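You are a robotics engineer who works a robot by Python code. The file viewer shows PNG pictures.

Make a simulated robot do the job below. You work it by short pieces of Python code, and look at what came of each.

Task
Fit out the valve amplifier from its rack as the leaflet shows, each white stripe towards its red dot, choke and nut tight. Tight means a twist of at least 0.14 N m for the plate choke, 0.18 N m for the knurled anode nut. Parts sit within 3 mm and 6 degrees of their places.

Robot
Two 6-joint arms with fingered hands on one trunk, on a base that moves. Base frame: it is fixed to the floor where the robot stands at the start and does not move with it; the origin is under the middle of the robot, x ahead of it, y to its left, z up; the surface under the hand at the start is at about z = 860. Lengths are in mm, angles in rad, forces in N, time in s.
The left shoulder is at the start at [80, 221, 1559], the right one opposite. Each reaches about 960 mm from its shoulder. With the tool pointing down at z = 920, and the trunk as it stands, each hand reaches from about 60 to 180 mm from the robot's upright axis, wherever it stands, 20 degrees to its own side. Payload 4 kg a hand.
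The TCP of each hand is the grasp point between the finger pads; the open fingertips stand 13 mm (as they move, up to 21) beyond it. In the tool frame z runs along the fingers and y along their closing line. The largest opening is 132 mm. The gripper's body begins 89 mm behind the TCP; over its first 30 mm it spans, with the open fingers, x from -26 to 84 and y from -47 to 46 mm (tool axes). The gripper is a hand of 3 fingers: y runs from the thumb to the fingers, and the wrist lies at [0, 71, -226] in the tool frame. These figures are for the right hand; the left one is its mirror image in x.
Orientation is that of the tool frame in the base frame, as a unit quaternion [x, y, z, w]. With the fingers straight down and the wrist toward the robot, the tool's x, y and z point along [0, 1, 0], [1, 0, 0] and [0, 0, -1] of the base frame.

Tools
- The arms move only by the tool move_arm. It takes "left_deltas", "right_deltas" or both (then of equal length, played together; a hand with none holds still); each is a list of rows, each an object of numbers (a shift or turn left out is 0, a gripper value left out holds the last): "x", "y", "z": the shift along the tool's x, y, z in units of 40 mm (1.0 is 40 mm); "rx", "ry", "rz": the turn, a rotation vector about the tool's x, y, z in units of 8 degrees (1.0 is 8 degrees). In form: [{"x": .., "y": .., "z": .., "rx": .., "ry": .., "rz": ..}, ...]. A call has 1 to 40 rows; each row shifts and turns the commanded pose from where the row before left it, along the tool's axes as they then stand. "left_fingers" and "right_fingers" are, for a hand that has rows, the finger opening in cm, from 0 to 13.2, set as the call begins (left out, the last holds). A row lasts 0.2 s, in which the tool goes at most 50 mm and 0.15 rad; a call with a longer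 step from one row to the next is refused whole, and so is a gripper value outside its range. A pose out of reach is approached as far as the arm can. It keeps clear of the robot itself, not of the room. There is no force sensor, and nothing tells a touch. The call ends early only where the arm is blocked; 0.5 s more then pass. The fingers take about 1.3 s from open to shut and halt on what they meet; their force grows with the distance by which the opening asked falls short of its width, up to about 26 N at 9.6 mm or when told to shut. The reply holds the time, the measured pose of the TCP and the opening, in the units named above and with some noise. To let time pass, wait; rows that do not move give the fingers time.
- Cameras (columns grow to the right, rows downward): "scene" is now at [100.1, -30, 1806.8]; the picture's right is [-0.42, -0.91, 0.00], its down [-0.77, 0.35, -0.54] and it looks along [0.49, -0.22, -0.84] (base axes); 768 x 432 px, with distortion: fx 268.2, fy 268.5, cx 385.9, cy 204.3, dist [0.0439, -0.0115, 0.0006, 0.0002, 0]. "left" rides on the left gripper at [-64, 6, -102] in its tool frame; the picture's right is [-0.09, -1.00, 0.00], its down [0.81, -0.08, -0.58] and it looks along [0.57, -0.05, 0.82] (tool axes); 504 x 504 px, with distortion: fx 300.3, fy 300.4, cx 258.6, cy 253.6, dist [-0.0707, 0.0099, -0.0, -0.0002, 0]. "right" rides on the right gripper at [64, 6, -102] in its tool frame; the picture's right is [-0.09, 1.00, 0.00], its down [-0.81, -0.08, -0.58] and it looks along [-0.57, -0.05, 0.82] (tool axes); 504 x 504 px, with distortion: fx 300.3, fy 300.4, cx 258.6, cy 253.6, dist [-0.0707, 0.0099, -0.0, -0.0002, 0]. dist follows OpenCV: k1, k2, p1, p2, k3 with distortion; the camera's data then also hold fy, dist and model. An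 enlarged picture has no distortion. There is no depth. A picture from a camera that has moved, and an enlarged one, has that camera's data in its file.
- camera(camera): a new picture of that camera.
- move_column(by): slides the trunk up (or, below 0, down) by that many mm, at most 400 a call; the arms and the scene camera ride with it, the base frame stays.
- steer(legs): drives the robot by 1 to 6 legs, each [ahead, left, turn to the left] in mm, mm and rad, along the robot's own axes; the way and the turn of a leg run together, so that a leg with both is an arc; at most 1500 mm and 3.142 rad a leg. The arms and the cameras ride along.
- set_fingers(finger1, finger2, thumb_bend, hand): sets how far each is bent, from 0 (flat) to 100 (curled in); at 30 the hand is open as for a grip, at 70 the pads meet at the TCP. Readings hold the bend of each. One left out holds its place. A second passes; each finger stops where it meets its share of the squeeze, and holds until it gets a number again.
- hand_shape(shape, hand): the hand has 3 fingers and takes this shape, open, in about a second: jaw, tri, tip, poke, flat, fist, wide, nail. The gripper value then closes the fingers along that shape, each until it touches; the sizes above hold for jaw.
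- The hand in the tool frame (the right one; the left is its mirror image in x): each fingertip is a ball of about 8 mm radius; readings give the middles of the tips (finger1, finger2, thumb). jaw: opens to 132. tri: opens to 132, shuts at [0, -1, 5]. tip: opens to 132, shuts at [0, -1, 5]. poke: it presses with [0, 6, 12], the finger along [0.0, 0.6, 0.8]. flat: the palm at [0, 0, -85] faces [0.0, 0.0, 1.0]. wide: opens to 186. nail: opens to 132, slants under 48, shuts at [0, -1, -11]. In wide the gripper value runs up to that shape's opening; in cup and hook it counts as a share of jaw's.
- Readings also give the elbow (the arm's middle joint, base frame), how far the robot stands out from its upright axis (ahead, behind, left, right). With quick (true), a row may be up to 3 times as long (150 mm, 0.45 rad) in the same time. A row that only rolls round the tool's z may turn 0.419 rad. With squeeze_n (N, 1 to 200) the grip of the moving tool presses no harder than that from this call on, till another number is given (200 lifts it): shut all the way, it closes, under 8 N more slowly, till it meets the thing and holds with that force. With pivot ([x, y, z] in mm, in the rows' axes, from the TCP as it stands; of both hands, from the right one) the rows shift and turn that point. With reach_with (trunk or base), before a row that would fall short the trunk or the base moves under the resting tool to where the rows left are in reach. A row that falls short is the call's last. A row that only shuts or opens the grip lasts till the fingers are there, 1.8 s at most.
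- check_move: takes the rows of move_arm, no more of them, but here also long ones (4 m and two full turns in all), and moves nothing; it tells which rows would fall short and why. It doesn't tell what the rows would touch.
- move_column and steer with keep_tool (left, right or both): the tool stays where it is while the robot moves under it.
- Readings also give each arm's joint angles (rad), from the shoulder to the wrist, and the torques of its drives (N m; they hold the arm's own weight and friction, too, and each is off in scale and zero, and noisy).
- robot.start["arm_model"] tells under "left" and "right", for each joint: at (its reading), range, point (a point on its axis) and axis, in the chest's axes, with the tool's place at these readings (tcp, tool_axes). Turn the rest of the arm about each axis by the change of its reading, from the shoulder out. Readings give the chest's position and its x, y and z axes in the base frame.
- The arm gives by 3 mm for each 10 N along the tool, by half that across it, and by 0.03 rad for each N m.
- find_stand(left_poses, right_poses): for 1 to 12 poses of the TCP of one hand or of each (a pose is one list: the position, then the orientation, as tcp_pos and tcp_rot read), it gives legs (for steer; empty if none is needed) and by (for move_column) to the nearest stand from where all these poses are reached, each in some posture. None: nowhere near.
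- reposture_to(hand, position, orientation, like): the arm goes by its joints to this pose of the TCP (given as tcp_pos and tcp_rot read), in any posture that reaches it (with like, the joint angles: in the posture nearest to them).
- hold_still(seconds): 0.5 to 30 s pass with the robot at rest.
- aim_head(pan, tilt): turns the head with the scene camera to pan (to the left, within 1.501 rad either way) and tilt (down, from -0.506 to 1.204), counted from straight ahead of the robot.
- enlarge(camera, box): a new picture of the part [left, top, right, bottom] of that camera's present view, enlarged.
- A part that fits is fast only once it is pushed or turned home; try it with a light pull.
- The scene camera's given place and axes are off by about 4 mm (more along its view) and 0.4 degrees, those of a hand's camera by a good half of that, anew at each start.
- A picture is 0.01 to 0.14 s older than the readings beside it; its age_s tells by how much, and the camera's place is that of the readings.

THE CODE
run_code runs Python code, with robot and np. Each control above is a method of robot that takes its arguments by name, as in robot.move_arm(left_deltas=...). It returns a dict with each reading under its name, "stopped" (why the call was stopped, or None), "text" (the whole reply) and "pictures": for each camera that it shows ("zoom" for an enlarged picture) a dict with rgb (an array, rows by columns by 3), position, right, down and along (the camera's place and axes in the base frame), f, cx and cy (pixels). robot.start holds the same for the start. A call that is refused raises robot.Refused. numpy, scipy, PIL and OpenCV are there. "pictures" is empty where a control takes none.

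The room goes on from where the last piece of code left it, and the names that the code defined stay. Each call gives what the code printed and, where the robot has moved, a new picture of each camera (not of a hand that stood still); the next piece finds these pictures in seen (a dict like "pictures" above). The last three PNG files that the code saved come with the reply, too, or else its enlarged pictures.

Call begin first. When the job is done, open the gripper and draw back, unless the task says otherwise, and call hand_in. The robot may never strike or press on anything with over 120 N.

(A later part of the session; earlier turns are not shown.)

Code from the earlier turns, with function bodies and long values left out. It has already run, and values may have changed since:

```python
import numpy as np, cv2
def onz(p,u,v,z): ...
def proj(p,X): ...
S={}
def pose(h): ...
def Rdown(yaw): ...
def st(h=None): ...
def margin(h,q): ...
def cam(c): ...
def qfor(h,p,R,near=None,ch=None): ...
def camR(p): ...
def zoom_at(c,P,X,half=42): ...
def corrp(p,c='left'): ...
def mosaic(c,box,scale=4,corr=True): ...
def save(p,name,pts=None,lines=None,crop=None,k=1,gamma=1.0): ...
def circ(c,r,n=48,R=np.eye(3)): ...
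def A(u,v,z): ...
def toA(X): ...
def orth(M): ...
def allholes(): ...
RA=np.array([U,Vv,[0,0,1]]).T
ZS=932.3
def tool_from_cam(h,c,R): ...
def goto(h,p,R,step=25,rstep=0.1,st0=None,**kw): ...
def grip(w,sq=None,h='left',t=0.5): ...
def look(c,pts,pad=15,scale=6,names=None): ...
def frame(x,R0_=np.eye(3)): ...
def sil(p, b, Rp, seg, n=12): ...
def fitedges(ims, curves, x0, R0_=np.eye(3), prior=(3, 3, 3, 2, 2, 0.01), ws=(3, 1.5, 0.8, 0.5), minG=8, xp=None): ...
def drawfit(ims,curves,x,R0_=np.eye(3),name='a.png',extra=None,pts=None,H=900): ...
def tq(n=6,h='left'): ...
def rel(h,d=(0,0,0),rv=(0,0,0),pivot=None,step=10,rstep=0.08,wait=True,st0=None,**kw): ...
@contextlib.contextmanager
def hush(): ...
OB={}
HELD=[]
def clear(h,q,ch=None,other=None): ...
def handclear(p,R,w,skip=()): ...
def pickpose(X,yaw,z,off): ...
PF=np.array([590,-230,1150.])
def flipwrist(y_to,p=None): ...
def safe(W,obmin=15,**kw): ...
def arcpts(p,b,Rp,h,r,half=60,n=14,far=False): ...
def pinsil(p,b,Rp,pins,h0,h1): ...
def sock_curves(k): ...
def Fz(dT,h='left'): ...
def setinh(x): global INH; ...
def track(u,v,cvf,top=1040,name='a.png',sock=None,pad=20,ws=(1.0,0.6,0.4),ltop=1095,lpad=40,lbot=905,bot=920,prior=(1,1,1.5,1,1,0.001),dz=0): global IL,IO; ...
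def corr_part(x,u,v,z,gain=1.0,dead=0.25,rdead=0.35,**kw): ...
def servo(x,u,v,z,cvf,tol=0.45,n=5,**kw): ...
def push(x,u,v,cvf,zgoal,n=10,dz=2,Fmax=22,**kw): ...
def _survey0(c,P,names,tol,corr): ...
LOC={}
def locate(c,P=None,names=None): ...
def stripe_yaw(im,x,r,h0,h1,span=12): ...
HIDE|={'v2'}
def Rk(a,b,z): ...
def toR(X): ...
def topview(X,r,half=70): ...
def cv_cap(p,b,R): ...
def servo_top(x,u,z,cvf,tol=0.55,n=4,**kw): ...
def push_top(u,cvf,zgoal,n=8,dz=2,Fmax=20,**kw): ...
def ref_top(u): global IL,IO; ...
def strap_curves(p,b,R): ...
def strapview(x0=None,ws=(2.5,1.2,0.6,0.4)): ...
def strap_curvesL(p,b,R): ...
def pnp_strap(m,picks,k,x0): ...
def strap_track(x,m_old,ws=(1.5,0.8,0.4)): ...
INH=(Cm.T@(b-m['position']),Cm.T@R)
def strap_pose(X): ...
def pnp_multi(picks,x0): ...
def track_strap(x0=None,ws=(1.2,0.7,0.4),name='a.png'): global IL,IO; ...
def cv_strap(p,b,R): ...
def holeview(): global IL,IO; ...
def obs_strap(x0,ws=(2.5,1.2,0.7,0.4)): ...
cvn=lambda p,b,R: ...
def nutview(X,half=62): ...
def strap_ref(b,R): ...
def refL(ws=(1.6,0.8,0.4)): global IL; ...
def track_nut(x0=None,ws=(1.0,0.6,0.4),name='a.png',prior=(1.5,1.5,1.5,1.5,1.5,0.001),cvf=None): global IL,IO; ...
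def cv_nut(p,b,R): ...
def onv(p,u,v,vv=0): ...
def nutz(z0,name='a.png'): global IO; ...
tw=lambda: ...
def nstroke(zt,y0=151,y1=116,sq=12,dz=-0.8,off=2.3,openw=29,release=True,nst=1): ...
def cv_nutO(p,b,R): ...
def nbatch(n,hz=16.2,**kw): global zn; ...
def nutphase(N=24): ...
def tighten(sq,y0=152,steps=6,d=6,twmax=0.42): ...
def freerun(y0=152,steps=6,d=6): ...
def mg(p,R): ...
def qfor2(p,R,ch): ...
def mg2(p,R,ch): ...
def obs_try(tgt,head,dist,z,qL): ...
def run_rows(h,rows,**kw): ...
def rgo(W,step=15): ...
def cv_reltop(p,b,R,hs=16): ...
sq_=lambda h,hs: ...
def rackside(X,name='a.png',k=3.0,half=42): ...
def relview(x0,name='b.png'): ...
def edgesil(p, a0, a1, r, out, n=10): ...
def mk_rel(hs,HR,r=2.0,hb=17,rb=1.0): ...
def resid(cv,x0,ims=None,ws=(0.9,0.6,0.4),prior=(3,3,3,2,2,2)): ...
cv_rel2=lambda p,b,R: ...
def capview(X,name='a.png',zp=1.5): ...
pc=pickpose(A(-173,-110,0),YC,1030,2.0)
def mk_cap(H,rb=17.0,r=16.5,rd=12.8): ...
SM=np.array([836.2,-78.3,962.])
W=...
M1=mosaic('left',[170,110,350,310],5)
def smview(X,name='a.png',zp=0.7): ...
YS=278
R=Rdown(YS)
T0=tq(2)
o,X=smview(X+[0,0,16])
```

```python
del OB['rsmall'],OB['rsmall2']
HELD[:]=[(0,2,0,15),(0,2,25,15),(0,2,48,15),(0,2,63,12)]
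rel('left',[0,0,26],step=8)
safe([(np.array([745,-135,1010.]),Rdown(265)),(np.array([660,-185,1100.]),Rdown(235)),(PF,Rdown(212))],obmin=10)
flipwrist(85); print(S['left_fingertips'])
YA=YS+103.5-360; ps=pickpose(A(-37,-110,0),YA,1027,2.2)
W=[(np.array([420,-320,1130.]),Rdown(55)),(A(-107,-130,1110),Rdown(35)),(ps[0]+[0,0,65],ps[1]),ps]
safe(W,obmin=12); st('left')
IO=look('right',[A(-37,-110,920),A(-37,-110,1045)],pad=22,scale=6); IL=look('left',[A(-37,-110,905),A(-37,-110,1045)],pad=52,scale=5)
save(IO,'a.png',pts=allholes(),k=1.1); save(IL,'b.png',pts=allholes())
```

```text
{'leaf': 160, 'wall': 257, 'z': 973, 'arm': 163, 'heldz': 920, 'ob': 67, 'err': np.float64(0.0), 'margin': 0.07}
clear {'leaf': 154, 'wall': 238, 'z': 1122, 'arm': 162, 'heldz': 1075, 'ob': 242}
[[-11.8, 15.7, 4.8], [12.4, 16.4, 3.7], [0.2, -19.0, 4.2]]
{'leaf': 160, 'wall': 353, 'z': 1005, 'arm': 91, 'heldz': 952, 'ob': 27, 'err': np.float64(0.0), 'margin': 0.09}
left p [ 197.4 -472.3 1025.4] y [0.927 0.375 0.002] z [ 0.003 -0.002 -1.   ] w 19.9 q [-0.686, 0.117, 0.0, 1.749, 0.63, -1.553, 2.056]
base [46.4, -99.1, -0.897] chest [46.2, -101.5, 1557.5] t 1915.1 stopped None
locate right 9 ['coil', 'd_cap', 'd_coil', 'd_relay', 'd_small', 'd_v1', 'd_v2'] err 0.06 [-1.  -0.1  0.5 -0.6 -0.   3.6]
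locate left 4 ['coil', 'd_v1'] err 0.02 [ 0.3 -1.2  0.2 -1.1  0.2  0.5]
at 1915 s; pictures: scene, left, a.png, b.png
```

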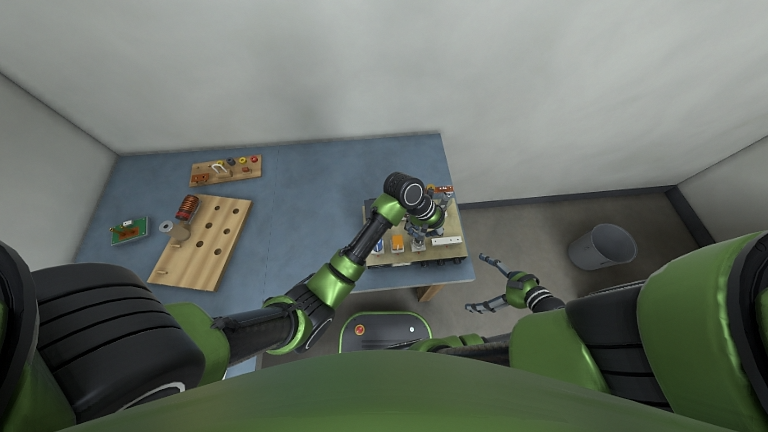

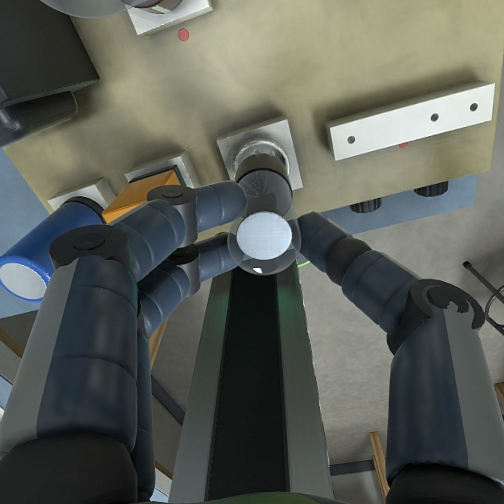

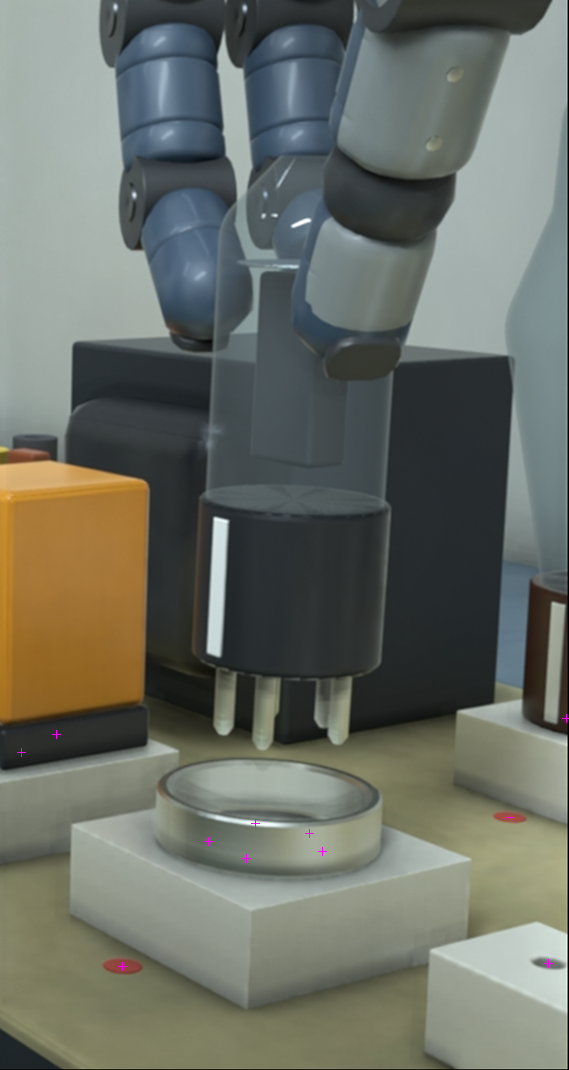

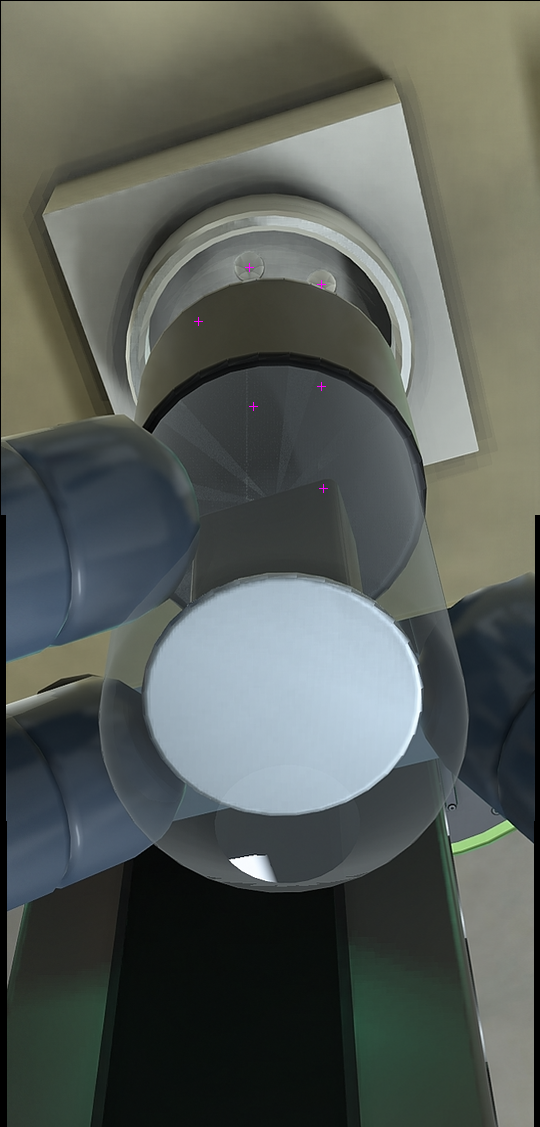

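```python
SP=[(9.5*np.cos(np.radians(a)),9.5*np.sin(np.radians(a)),1.6) for a in (240,300,30)]
PINS=True
def mk_sm(rb=14.5,hb=25.5,hm=62.5,rg=13.8):
    def cv(p,b,R):
        if p['cam']=='left':
            return [circ(b+hm*R[:,2],10.7,40,R)[:-1]]+([arcpts(p,b,R,0.3,rb-0.1,62,24)] if b[2]>941 else [])+[arcpts(p,b,R,hb-0.6,rb,45,20)]
        out=[*sil(p,b,R,(12,hb-2,rb),8),arcpts(p,b,R,hb-0.2,rb-0.4,60,18,far=True),*sil(p,b,R,(32,46,rg),8)]
        if b[2]>941: out+=[arcpts(p,b,R,0.2,rb-0.2,65,20)]
        if PINS: out+=pinsil(p,b,R,SP,-9,-5)
        return out
    return cv
B=tool_from_cam('left',IL['c'],IL['R']); x0=np.r_[B[0]+B[1]@[0.3,2.2,60.3],0,0,0]
PINS=False; best_=None
x,e,L=resid(mk_sm(),x0,ws=(2,1.2,0.6,0.4),prior=(3,3,3,2,2,0.001))
for rb in (14.5,14.75):
  for hb in (25,26):
    for hm in (62,63):
        xx,e,L=resid(mk_sm(rb,hb,hm),x,ws=(0.8,0.6,0.4),prior=(3,3,3,2,2,0.001)); print(rb,hb,hm,(toA(xx[:3])-[-37,-110,0]).round(2),xx[3:].round(2),round(e,3),L)
        if best_ is None or e<best_[0]: best_=(e,rb,hb,hm,xx)
cv_sm=mk_sm(*best_[1:4]); x=best_[4]; PINS=True
xp,e,L=resid(lambda p,b,R:pinsil(p,b,R,SP,-9,-5),x,ims=[IO],ws=(0.8,0.5,0.4),prior=(.001,.001,.001,.001,.001,5)); print('pin yaw',xp[5],L)
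print('stripe',stripe_yaw(IO,x,14.7,6,20))
drawfit([IO,IL],cv_sm,x,RA,extra=sock_curves('small'),name='a.png',H=1000)
```

```text
14.5 25 62 [  0.86   2.73 964.74] [-0.04 -0.98 -0.  ] 0.215 [-0.19, 0.26, 0.06, -0.18, 0.25, -0.28, -0.05, 0.07, -0.19]
14.5 25 63 [  0.73   2.65 964.73] [ 0.48 -0.79 -0.  ] 0.207 [-0.19, 0.26, 0.11, 0.03, 0.31, -0.29, 0.06, 0.03, -0.04]
14.5 26 62 [  0.92   2.44 963.8 ] [-0.19 -1.   -0.  ] 0.229 [-0.32, 0.1, 0.03, -0.34, 0.02, -0.09, -0.15, -0.0, -0.31]
14.5 26 63 [  0.82   2.49 963.75] [ 0.13 -0.86 -0.  ] 0.206 [-0.29, 0.18, 0.1, -0.23, 0.21, -0.12, -0.03, 0.11, -0.28]
14.75 25 62 [  0.83   2.44 964.79] [ 0.19 -0.8  -0.  ] 0.192 [-0.1, -0.01, 0.03, -0.24, 0.2, -0.28, -0.03, 0.05, -0.11]
14.75 25 63 [  0.77   2.35 964.79] [ 0.68 -0.58 -0.  ] 0.188 [-0.07, -0.05, 0.09, -0.03, 0.32, -0.3, 0.07, 0.01, 0.05]
14.75 26 62 [  0.82   2.22 963.83] [ 0.22 -0.8  -0.  ] 0.232 [-0.24, 0.3, 0.03, -0.3, 0.08, -0.06, -0.18, 0.07, -0.28]
14.75 26 63 [  0.8    2.22 963.82] [ 0.39 -0.66 -0.  ] 0.209 [-0.21, 0.31, 0.07, -0.25, 0.18, -0.07, -0.04, 0.1, -0.21]
pin yaw -2.292023089675644 [0.22, 0.29, -0.19, -0.03, 0.25, 0.27]
stripe [-11.4   3.8]
at 1915 s; pictures: a.png
```

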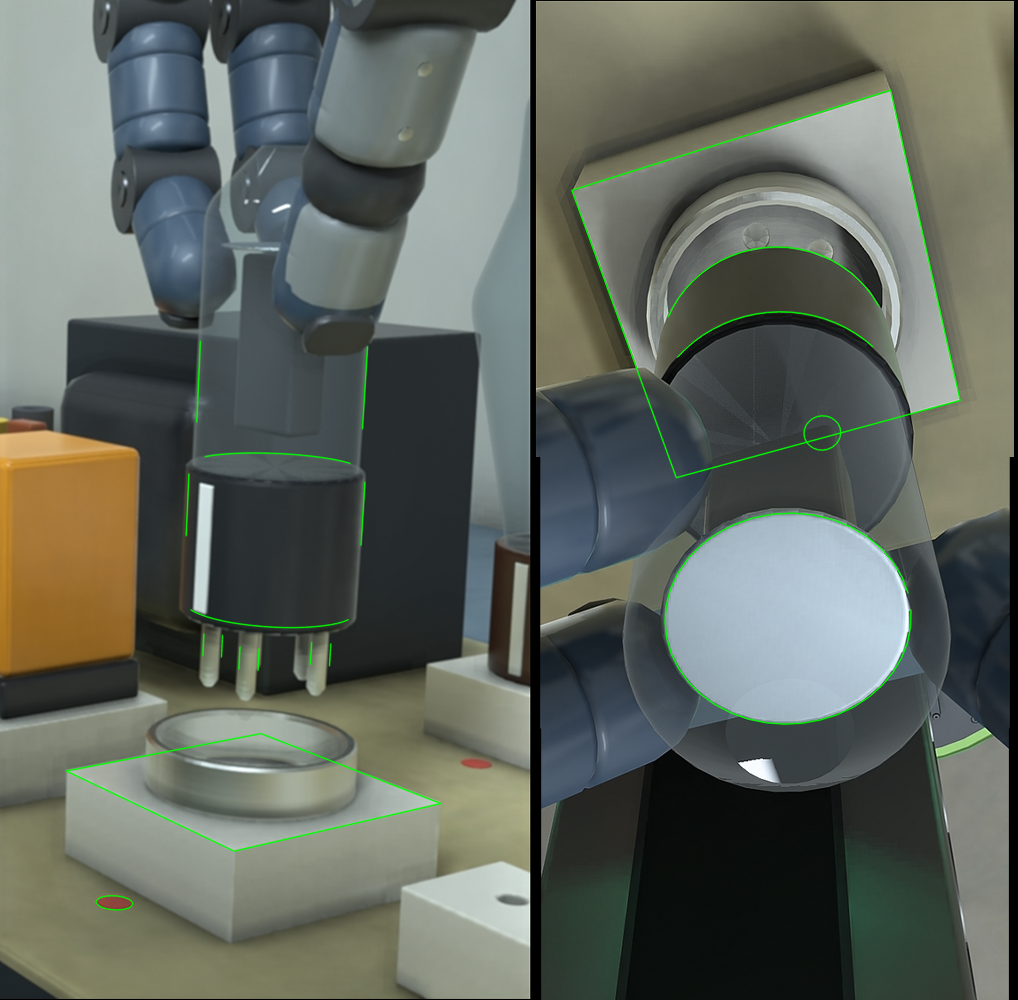

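```python
cv_sm=mk_sm(14.6,26,63.3); x0=x.copy(); x0[2]=963.8; x0[5]=-3
x,e,L=resid(cv_sm,x0,ws=(0.7,0.5,0.4),prior=(3,3,3,2,2,4)); print((toA(x[:3])-[-37,-110,0]).round(2),x[3:].round(2),round(e,3),L)
print('stripe',stripe_yaw(IO,x,14.7,6,20),stripe_yaw(IO,x,15.0,6,20))
b,R=frame(x,RA); uv=proj(IO,b).astype(int)
allp=[(9.5*np.cos(np.radians(a)),9.5*np.sin(np.radians(a)),1.6) for a in (240,300,30,90,150)]
save(IO,'a.png',crop=[uv[0]-110,uv[1]-170,uv[0]+110,uv[1]+100],k=3.6,lines=list(cv_sm(IO,b,R))+pinsil(IO,b,R,allp,-11,-10))
```

```text
[  0.52   2.26 963.77] [ 0.82 -0.75 -0.81] 0.17 [-0.31, -0.06, 0.09, -0.16, 0.27, -0.14, 0.07, 0.16, -0.09, -0.03, 0.15, 0.18, -0.1, 0.03, -0.21]
stripe [-9.   5.6] [-7.2  6.6]
at 1915 s; pictures: a.png
```

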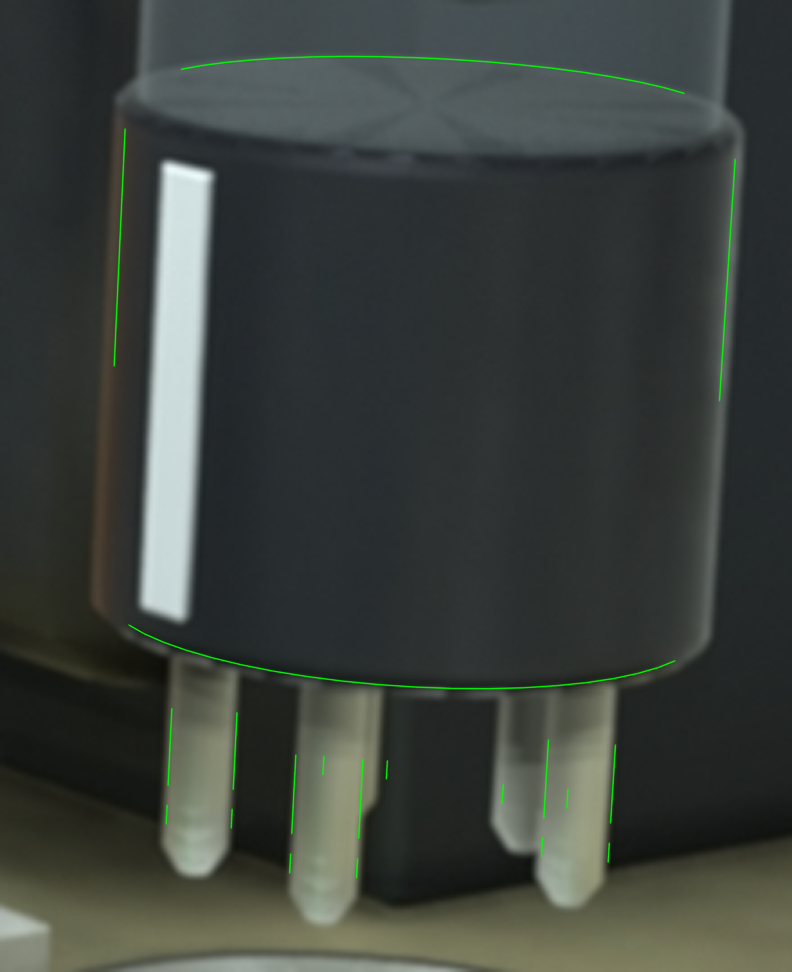

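```python
LOW=False
def mk_sm(rb=15,hb=26.2,hm=63.3,rg=14):
    def cv(p,b,R):
        if p['cam']=='left':
            return [circ(b+hm*R[:,2],10.7,40,R)[:-1]]+([] if LOW else [arcpts(p,b,R,0.6,rb-0.1,62,24)])+[arcpts(p,b,R,hb-0.8,rb,45,20)]
        out=[*sil(p,b,R,(14,hb-2,rb),8),arcpts(p,b,R,hb-0.2,rb-0.8,50,18,far=True),*sil(p,b,R,(32,46,rg),8)]
        if not LOW: out+=[arcpts(p,b,R,0.2,rb-0.6,65,20)]
        if PINS: out+=pinsil(p,b,R,SP[:2],-5,-2.5)
        return out
    return cv
cv_sm=mk_sm(); x0=x.copy(); x0[2]-=0.3; x0[5]=0
x,e,L=resid(cv_sm,x0,ws=(0.7,0.5,0.4),prior=(3,3,3,2,2,0.001)); print((toA(x[:3])-[-37,-110,0]).round(2),x[3:].round(2),round(e,3),L); setinh(x)
KT=dict(top=1015,ltop=1030,lpad=52,pad=22,sock='small',prior=(1,1,1.5,1,1,0.001),ws=(0.8,0.6,0.4))
corr_part(x,-37,-110,952); x=track(-37,-110,cv_sm,**KT)
x=servo(x,-37,-110,946.7,cv_sm,**KT); print(LOC)
```

```text
[  0.74   1.91 963.74] [ 0.71 -0.45  0.  ] 0.118 [-0.12, 0.07, 0.02, -0.12, -0.06, -0.09, -0.05, 0.09, -0.26, -0.01, 0.0, 0.05, -0.05]
part [  0.55   0.09 952.2 ] rot [ 0.03  0.03 -0.45] | vs predicted [ 0.04  0.01 -0.19 -0.07 -0.1 ]
part [ -0.02  -0.91 946.5 ] rot [ 0.23 -0.13  0.05] | vs predicted [ 0.06  0.11 -0.03  0.13 -0.04]
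part [ -0.01  -0.89 946.49] rot [ 0.23 -0.09  0.06] | vs predicted [-0.02 -0.02 -0.01  0.01  0.03]
part [  0.54   1.25 946.81] rot [ 0.18 -0.02  0.07] | vs predicted [-0.01 -0.04  0.12  0.04  0.03]
part [ -0.15   0.48 946.07] rot [ 0.18 -0.03  0.06] | vs predicted [-0.    0.01 -0.04 -0.01 -0.03]
part [  0.16  -0.51 947.32] rot [0.17 0.01 0.07] | vs predicted [-0.04 -0.01  0.02  0.02  0.06]
{'right': ['coil', 'd_cap', 'd_coil', 'd_relay', 'd_small', 'd_v1', 'd_v2'], 'left': ['coil', 'd_v1']}
at 1922 s; pictures: scene, left, a.png
```

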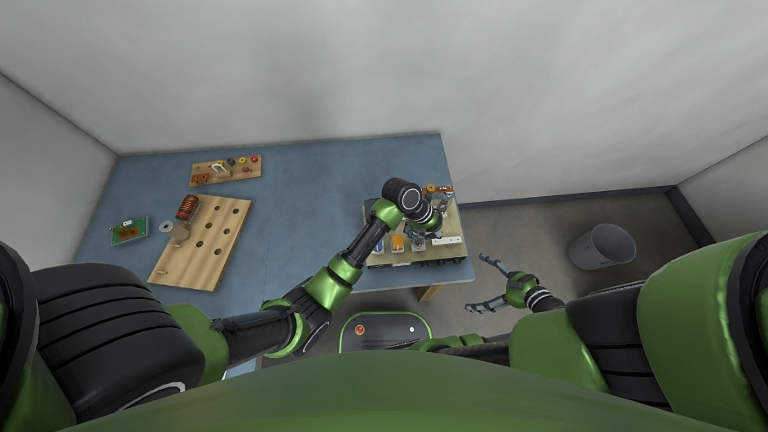

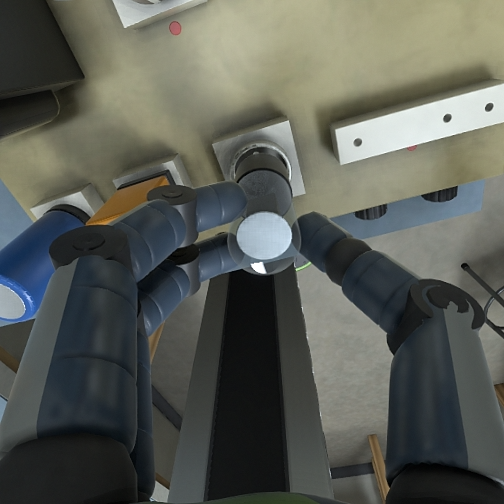

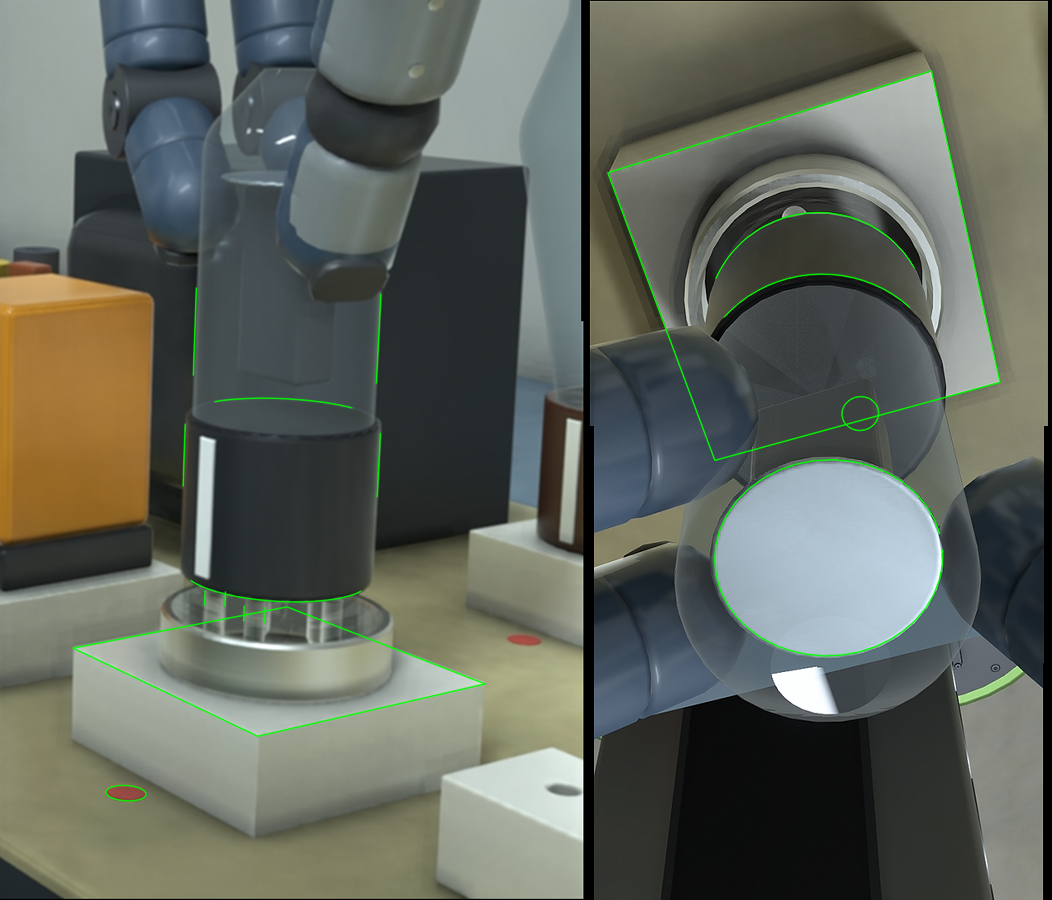

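```python
T0=tq(4); PINS=False
rel('left',RA@[0,0.2,0]+[0,0,-2],step=2); x=track(-37,-110,cv_sm,**KT)
x=push(x,-37,-110,cv_sm,942.2,n=4,dz=1.6,Fmax=7,**KT)
```

```text
part [ -0.1   -0.39 945.69] rot [-0.11  0.53  0.07] | vs predicted [-0.31 -0.16  0.06 -0.33  0.55]
part [  0.42   0.11 943.97] rot [-0.43  0.49  0.06] | vs predicted [ 0.11 -0.29  0.04 -0.29 -0.11]
   tcp z 1006.2 F [0.2 0.4 0.7] None [[-11.8, 15.7, 4.8], [12.4, 16.4, 3.7], [0.2, -19.0, 4.2]]
part [  0.08   0.33 943.04] rot [ 0.51  0.42 -0.02] | vs predicted [-0.02  0.99  0.05  0.82  0.05]
   tcp z 1004.3 F [ 0.1 -0.2 -1.3] None [[-12.6, 16.3, 3.6], [12.4, 16.4, 3.7], [0.2, -19.0, 4.2]]
part [  0.01   0.22 942.01] rot [-0.01  0.19 -0.02] | vs predicted [ 0.23 -0.46  0.09 -0.45 -0.24]
   tcp z 1003.7 F [ 0.  -0.1 -2.5] None [[-12.6, 16.3, 3.6], [12.4, 16.4, 3.7], [0.2, -19.0, 4.2]]
at 1934 s; pictures: scene, left, a.png
```

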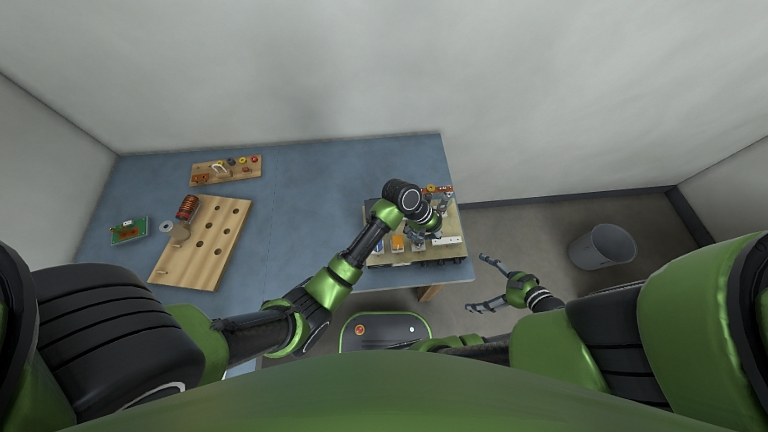

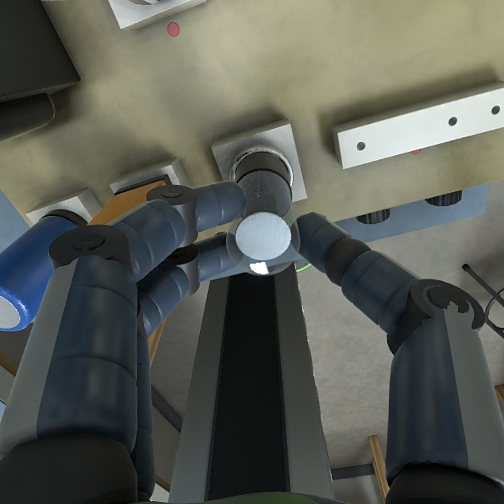

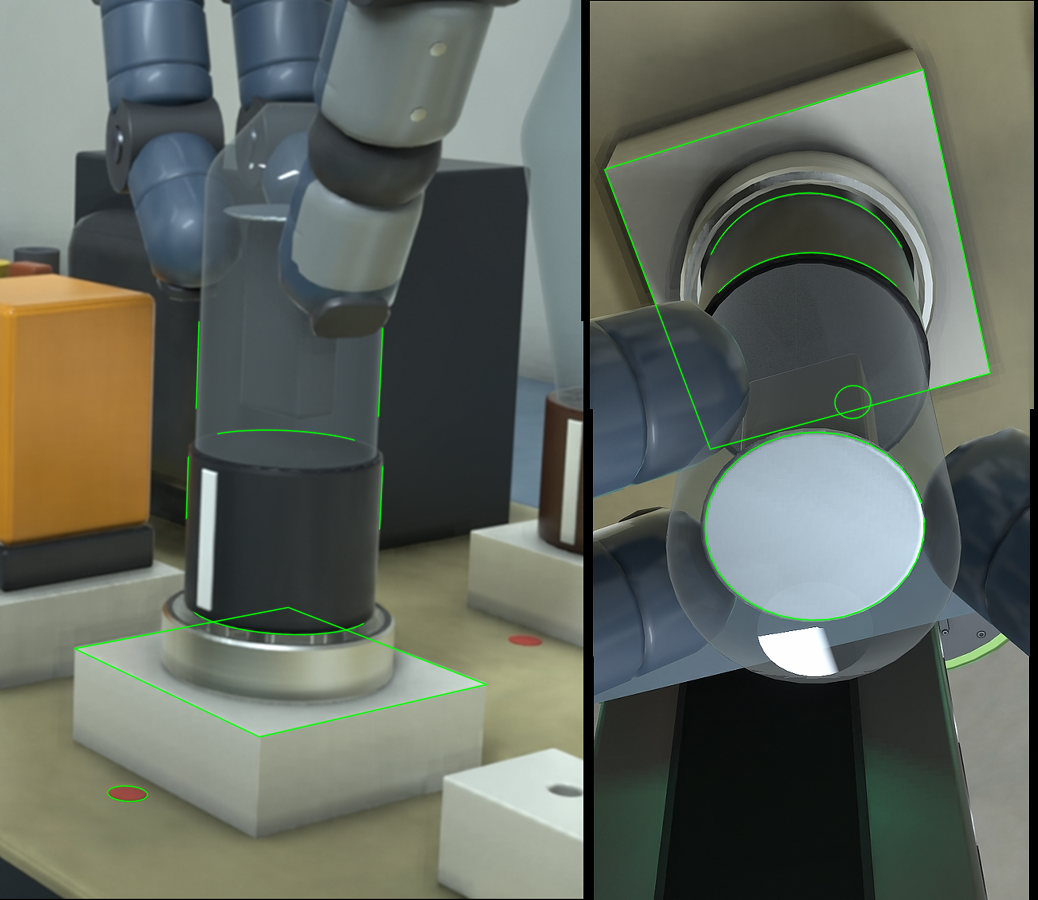

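```python
LOW=True; grip(0,sq=22)
KT['ws']=(1.2,0.8,0.6,0.4)
x=push(x,-37,-110,cv_sm,932.9,n=10,dz=2,Fmax=22,**KT)
```

```text
grip 20.3 [[-12.6, 16.3, 3.6], [12.4, 16.4, 3.7], [0.1, -17.4, 4.4]] [65.0, 66.0, 64.0]
part [ -0.06   0.3  939.59] rot [-0.05  0.58 -0.04] | vs predicted [-0.32  0.03  0.04 -0.05  0.25]
   tcp z 1002.3 F [ 0.3  0.1 -3.3] None [[-12.6, 16.3, 3.6], [12.4, 16.4, 3.7], [0.1, -17.4, 4.4]]
part [  1.53  -1.51 939.38] rot [-0.03  2.61 -0.05] | vs predicted [-2.02 -0.18  0.97  0.18  2.11]
   tcp z 999.8 F [ 0.2  0.3 -5.1] None [[-12.6, 16.3, 3.6], [12.4, 16.4, 3.7], [0.1, -17.4, 4.4]]
at 1942 s; pictures: scene, left, a.png
```

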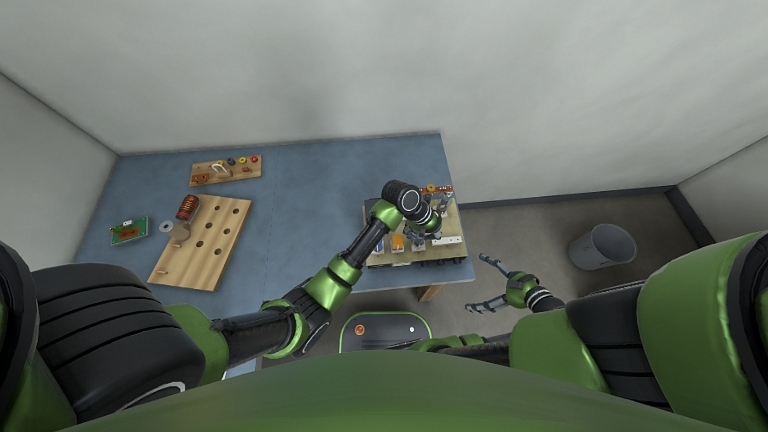

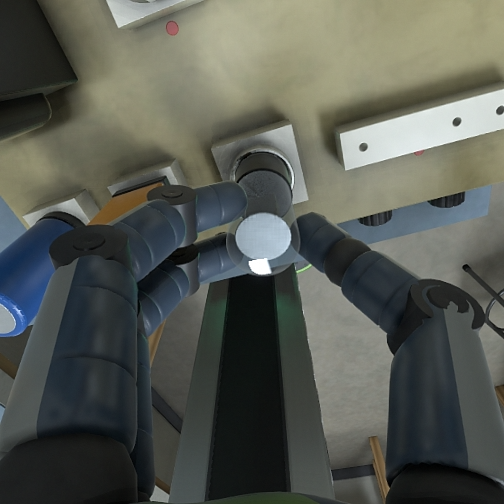

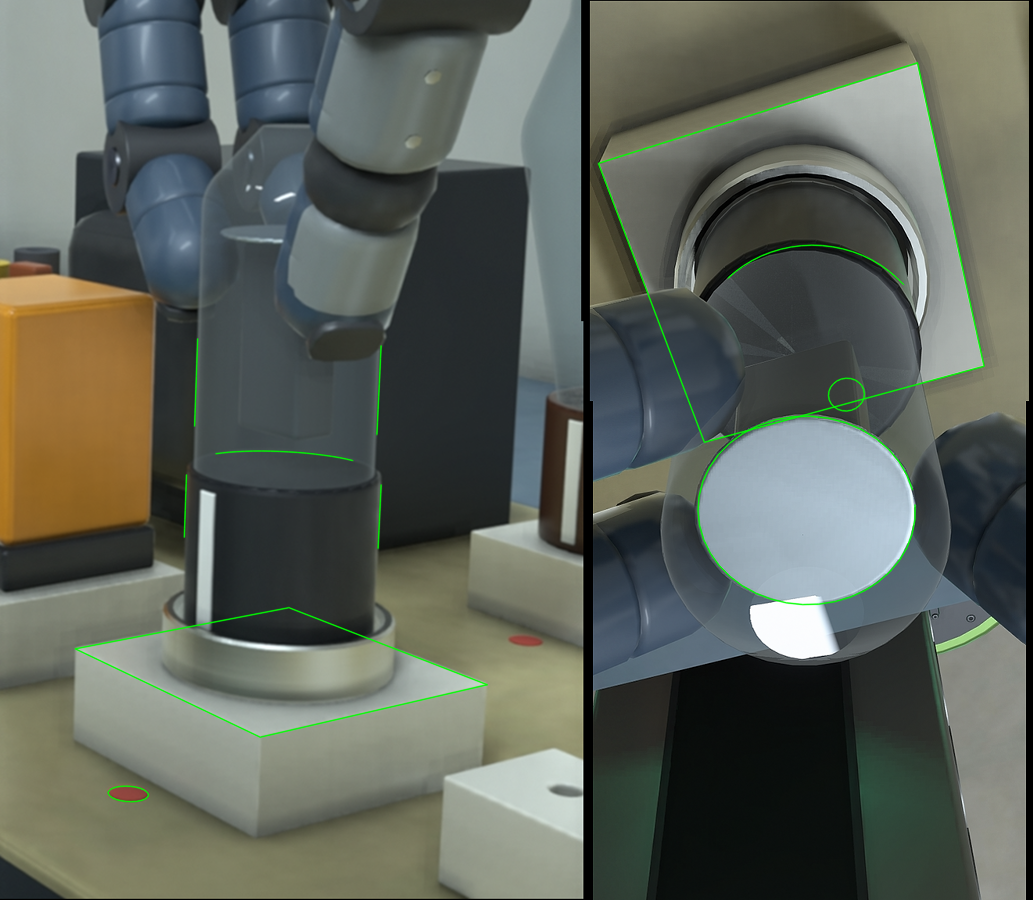

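```python
def track0(u,v,cvf,z,ws=(1.2,0.8,0.6,0.4),zp=1.5,**kw):
    global IO,IL
    with hush():
        IO=look('right',[A(u,v,920),A(u,v,kw.get('top',1015))],pad=kw.get('pad',22),scale=6); IL=look('left',[A(u,v,905),A(u,v,kw.get('ltop',1030))],pad=kw.get('lpad',52),scale=5)
        x=fitedges([IO,IL],cvf,np.r_[A(u,v,z),0,0,0],RA,prior=(.1,.1,zp,.5,.5,.001),ws=ws)
    print('part',(toA(x[:3])-[u,v,0]).round(2),'rot',x[3:].round(2))
    drawfit([IO,IL],cvf,x,RA,extra=sock_curves(kw['sock']) if kw.get('sock') else None,name='a.png',H=900); setinh(x); return x
def push0(x,u,v,cvf,zgoal,n=8,dz=2,Fmax=22,**kw):
    for i in range(n):
        s_=rel('left',[0,0,-dz],step=2)
        with hush(): P,c,R=locate('left')
        x=track0(u,v,cvf,(c+R@INH[0])[2],**kw); F=Fz(tq(4)-T0)
        print('   tcp z',pose('left')[0][2],'F',F.round(1),s_,S['left_fingertips'])
        if x[2]<zgoal or -F[2]>Fmax or s_ or np.abs(x[3:5]).max()>2.5: break
    return x
x=track0(-37,-110,cv_sm,938.8,sock='small')
x=push0(x,-37,-110,cv_sm,932.9,n=8,sock='small')
```

```text
part [  0.05   0.   938.81] rot [-0.39  0.4  -0.  ]
part [ -0.     0.07 938.2 ] rot [-0.43  0.68 -0.  ]
   tcp z 999.2 F [ 0.5  0.4 -6.5] None [[-12.6, 16.3, 3.6], [12.4, 16.4, 3.7], [0.1, -17.4, 4.4]]
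part [  0.04   0.07 937.25] rot [-0.4  -0.06 -0.  ]
   tcp z 999.0 F [ 0.1 -0.  -9.7] None [[-12.6, 16.3, 3.6], [12.4, 16.4, 3.7], [0.1, -17.4, 4.4]]
part [  0.11   0.11 936.64] rot [-0.26  0.04 -0.  ]
   tcp z 997.2 F [  0.2  -0.2 -12.4] None [[-12.6, 16.3, 3.6], [12.4, 16.4, 3.7], [0.1, -17.4, 4.4]]
part [  0.02   0.08 934.04] rot [ 0.16 -0.39 -0.  ]
   tcp z 994.7 F [  0.7  -0.  -10.3] None [[-12.6, 16.3, 3.6], [12.4, 16.4, 3.7], [-0.1, -18.9, 3.0]]
part [ -0.01   0.08 932.47] rot [ 0.06 -0.38 -0.  ]
   tcp z 992.8 F [  0.4  -0.4 -11.1] None [[-12.6, 16.3, 3.6], [12.4, 16.4, 3.7], [-0.1, -18.9, 3.0]]
at 1957 s; pictures: scene, left, a.png
```

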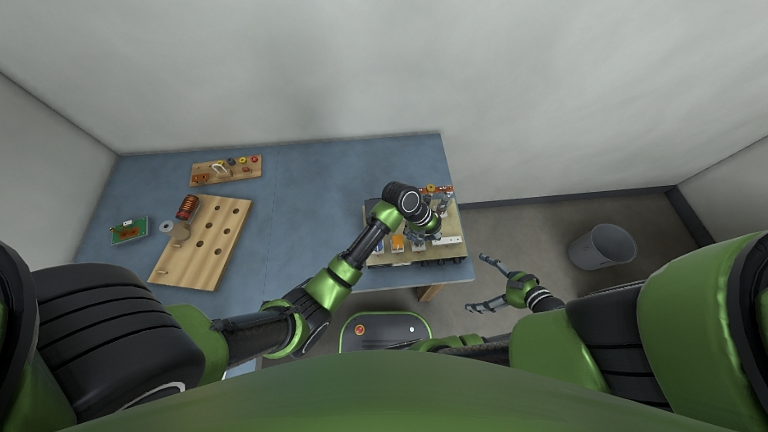

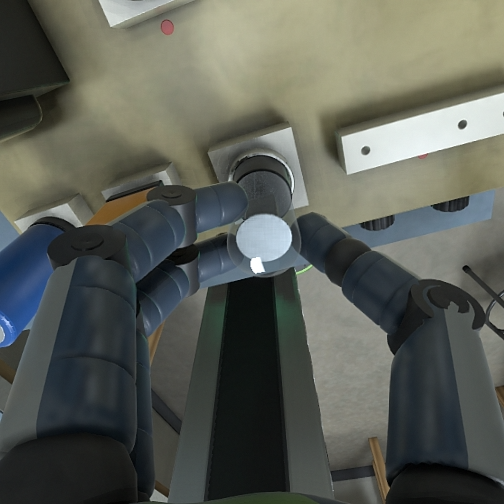

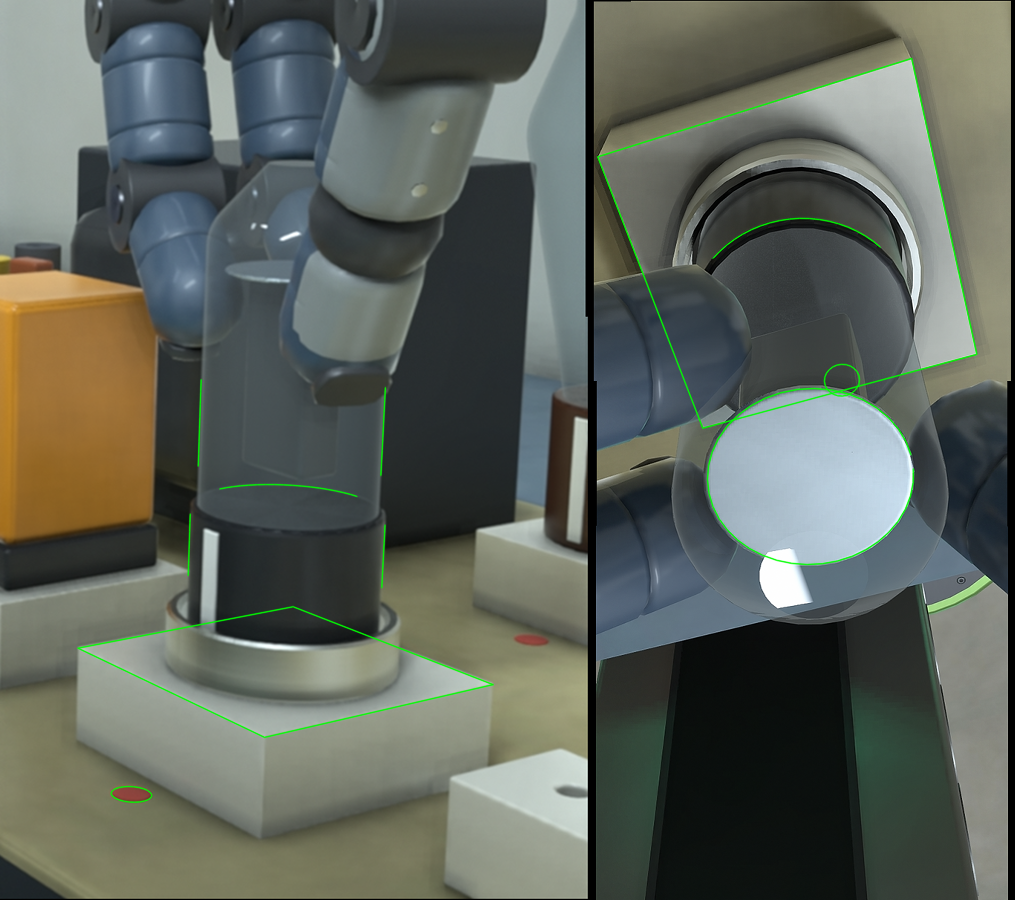

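```python
def pull0(u,v,cvf,z,**kw):
    for i in range(9):
        rel('left',[0,0,2],step=2); F=Fz(tq(3)-T0)
        if F[2]>3.0: break
    x=track0(u,v,cvf,z,**kw); print('pull',F.round(1),'after',2*(i+1),'mm'); rel('left',[0,0,-1.5]); return x
x=push0(x,-37,-110,cv_sm,0,n=2,dz=1.8,Fmax=14.5,sock='small')
rel('left',[0,0,4],step=2)
x=pull0(-37,-110,cv_sm,x[2],sock='small')
assert x[2]<933
grip(38); HELD[:]=[]; HIDE.add('small')
rel('left',[0,0,24],step=5); rel('left',[0,0,50],step=15)
OB['small']=(*A(-37,-110,0)[:2],15,1012)
with hush(): IO=look('right',[A(-37,-110,915),A(-37,-110,1020)],pad=26,scale=6)
save(IO,'b.png',k=1.3,lines=[circ(A(-37,-110,ZS+26.2),15),circ(A(-37,-110,940.5),18)])
```

```text
part [ -0.04   0.11 932.39] rot [ 0.01 -0.27 -0.  ]
   tcp z 992.5 F [ -0.2  -1.1 -14.9] None [[-12.6, 16.3, 3.6], [12.4, 16.4, 3.7], [0.3, -18.1, 4.8]]
part [  1.5   -1.59 933.38] rot [ 0.13  3.04 -0.  ]
pull [1.3 0.7 6.5] after 6 mm
Traceback (most recent call last):
  File "code217", line 9, in <module>
    assert x[2]<933
           ^^^^^^^^
AssertionError
at 1970 s; pictures: scene, a.png
```

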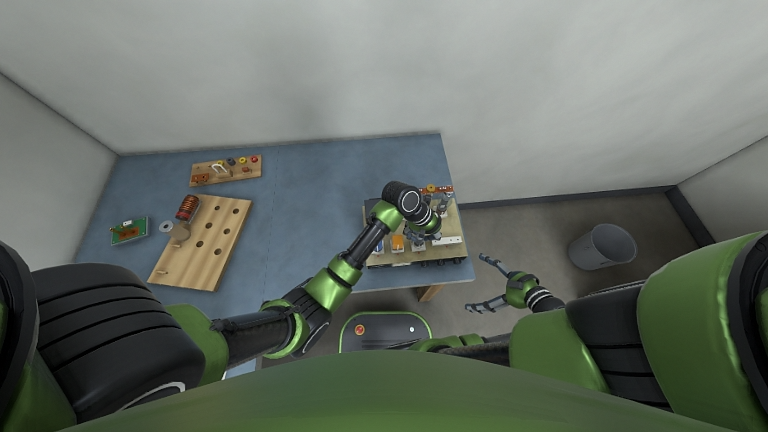

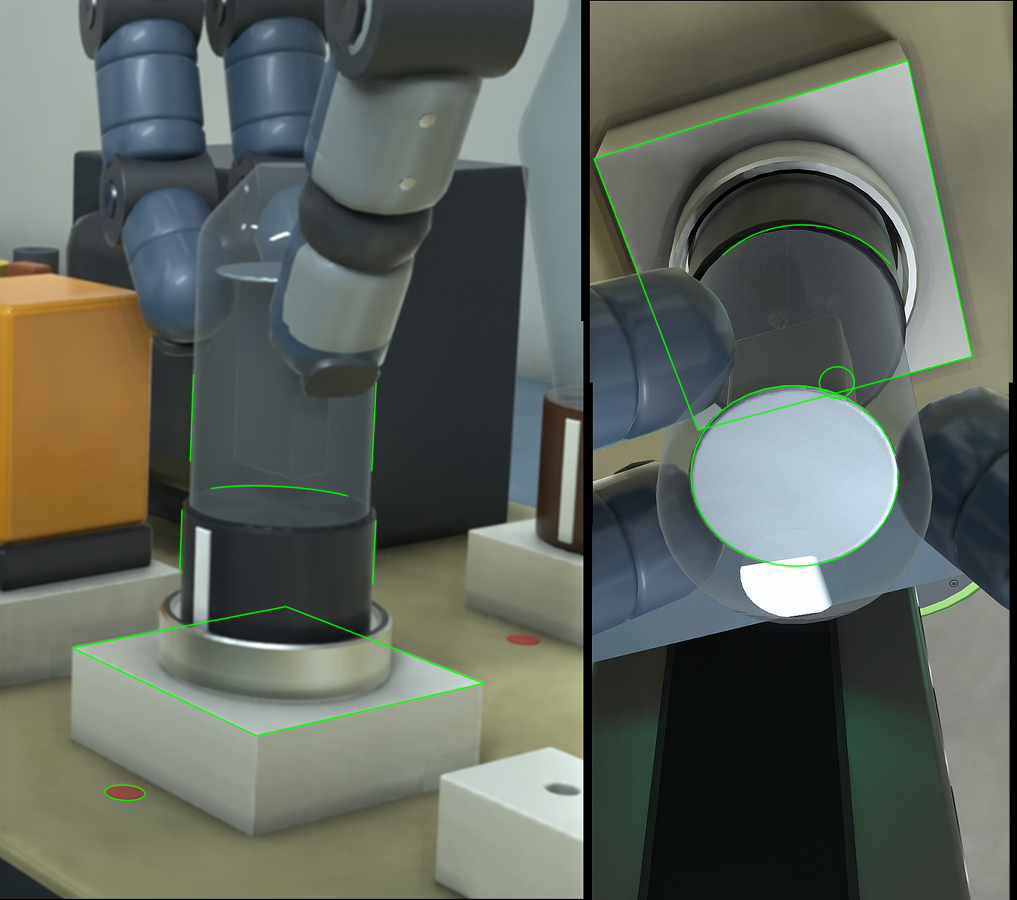

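```python
def zonly(cvf,u,v,z):
    with hush(): x=fitedges([IO],cvf,np.r_[A(u,v,z),0,0,0],RA,prior=(.05,.05,2,.3,.3,.001),ws=(1.5,0.8,0.4))
    return round(x[2],2)
zz=zonly(cv_sm,-37,-110,932.6); print('under pull',zz); assert zz<932.9
print(Fz(tq(2)-T0).round(1))
grip(38); HELD[:]=[]; HIDE.add('small')
rel('left',[0,0,24],step=5); rel('left',[0,0,50],step=15)
OB['small']=(*A(-37,-110,0)[:2],15,1012)
with hush(): IO=look('right',[A(-37,-110,915),A(-37,-110,1020)],pad=26,scale=6)
print('free',zonly(cv_sm,-37,-110,932.6))
save(IO,'b.png',k=1.3,lines=[circ(A(-37,-110,ZS+26.2),15),circ(A(-37,-110,940.5),18)])
```

```text
under pull 932.48
[ 0.3 -0.3  2.4]
grip 38.0 [[-12.6, 27.1, 5.4], [11.5, 27.3, 5.0], [0.1, -27.4, 3.7]] [58.0, 59.0, 58.0]
free 932.46
at 1976 s; pictures: scene, left, b.png
```

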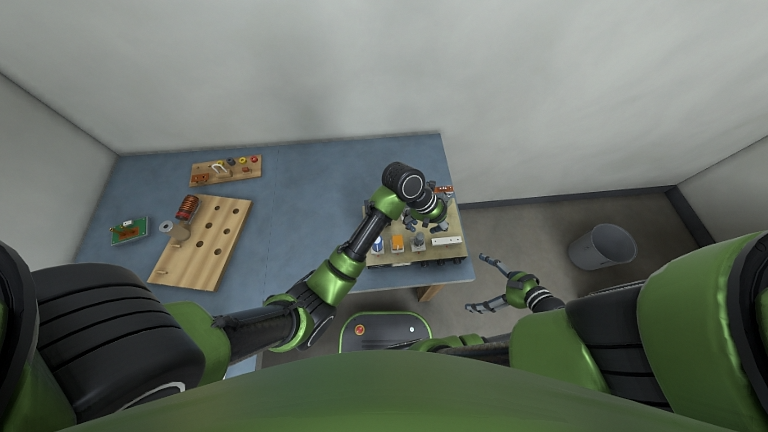

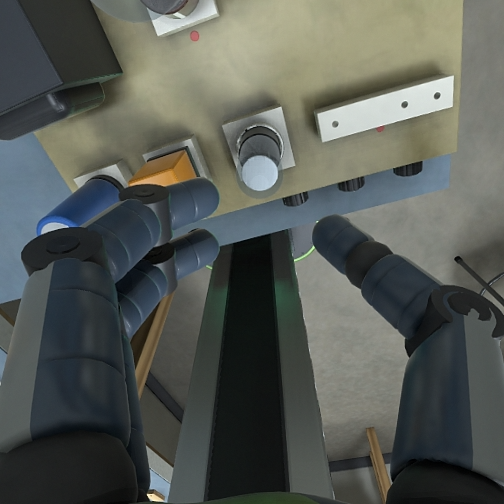

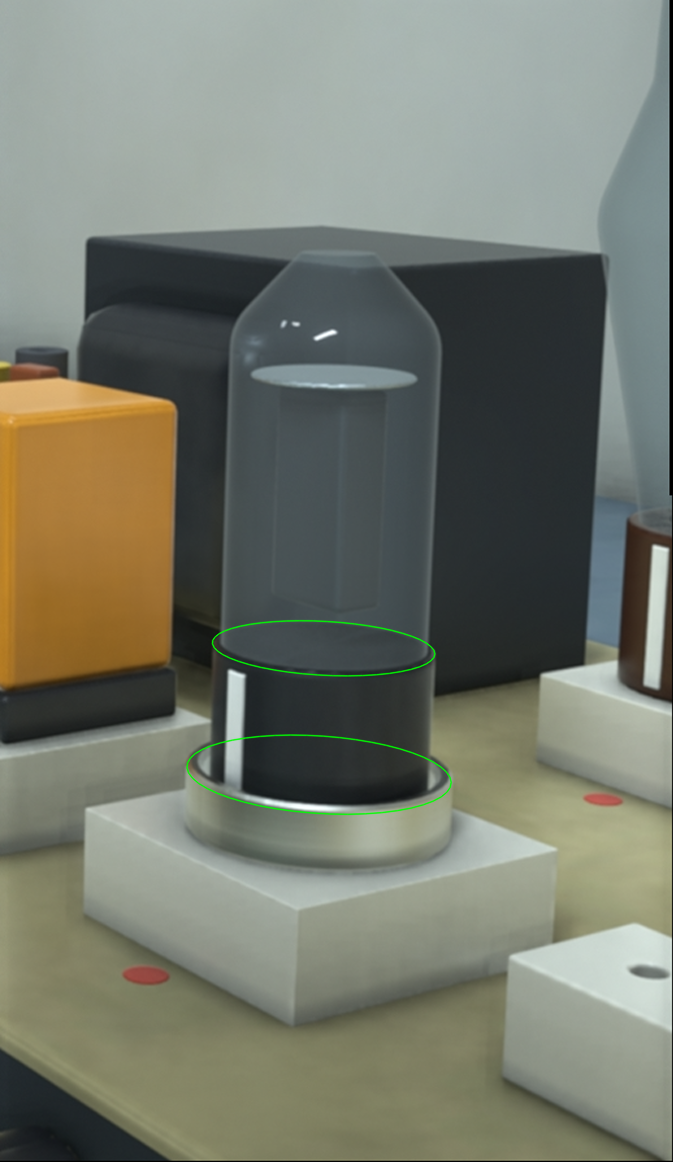

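```python
CAN=np.array([867.5,-4.6,972.8])
grip(56)
safe([(ps[0]+[0,0,65],ps[1]),(A(-107,-130,1110),Rdown(35)),(np.array([420,-320,1130.]),Rdown(55)),(PF,Rdown(85))],obmin=15)
flipwrist(212)
YK=272
safe([(np.array([740,-110,1090.]),Rdown(240)),pickpose(CAN,268,1030,1.2),pickpose(CAN,YK,1005,1.2)],obmin=10)
M1=mosaic('left',[170,110,350,310],5); save(M1,'b.png',lines=[circ(CAN,20),circ(CAN,7)]); rackside(np.array([867,-4,945.]),'c.png')
```

```text
grip 55.6 [[-12.0, 35.6, 4.6], [11.7, 35.0, 4.8], [-0.5, -37.5, 4.4]] [53.0, 53.0, 53.0]
{'leaf': 155, 'wall': 353, 'z': 1070, 'arm': 100, 'ob': 57, 'err': np.float64(0.0), 'margin': 0.08}
clear {'leaf': 154, 'wall': 237, 'z': 1123, 'arm': 164, 'ob': 244}
{'leaf': 144, 'wall': 283, 'z': 983, 'arm': 169, 'ob': 22, 'err': np.float64(0.0), 'margin': 0.12}
at 1995 s; pictures: scene, left, b.png, c.png
```

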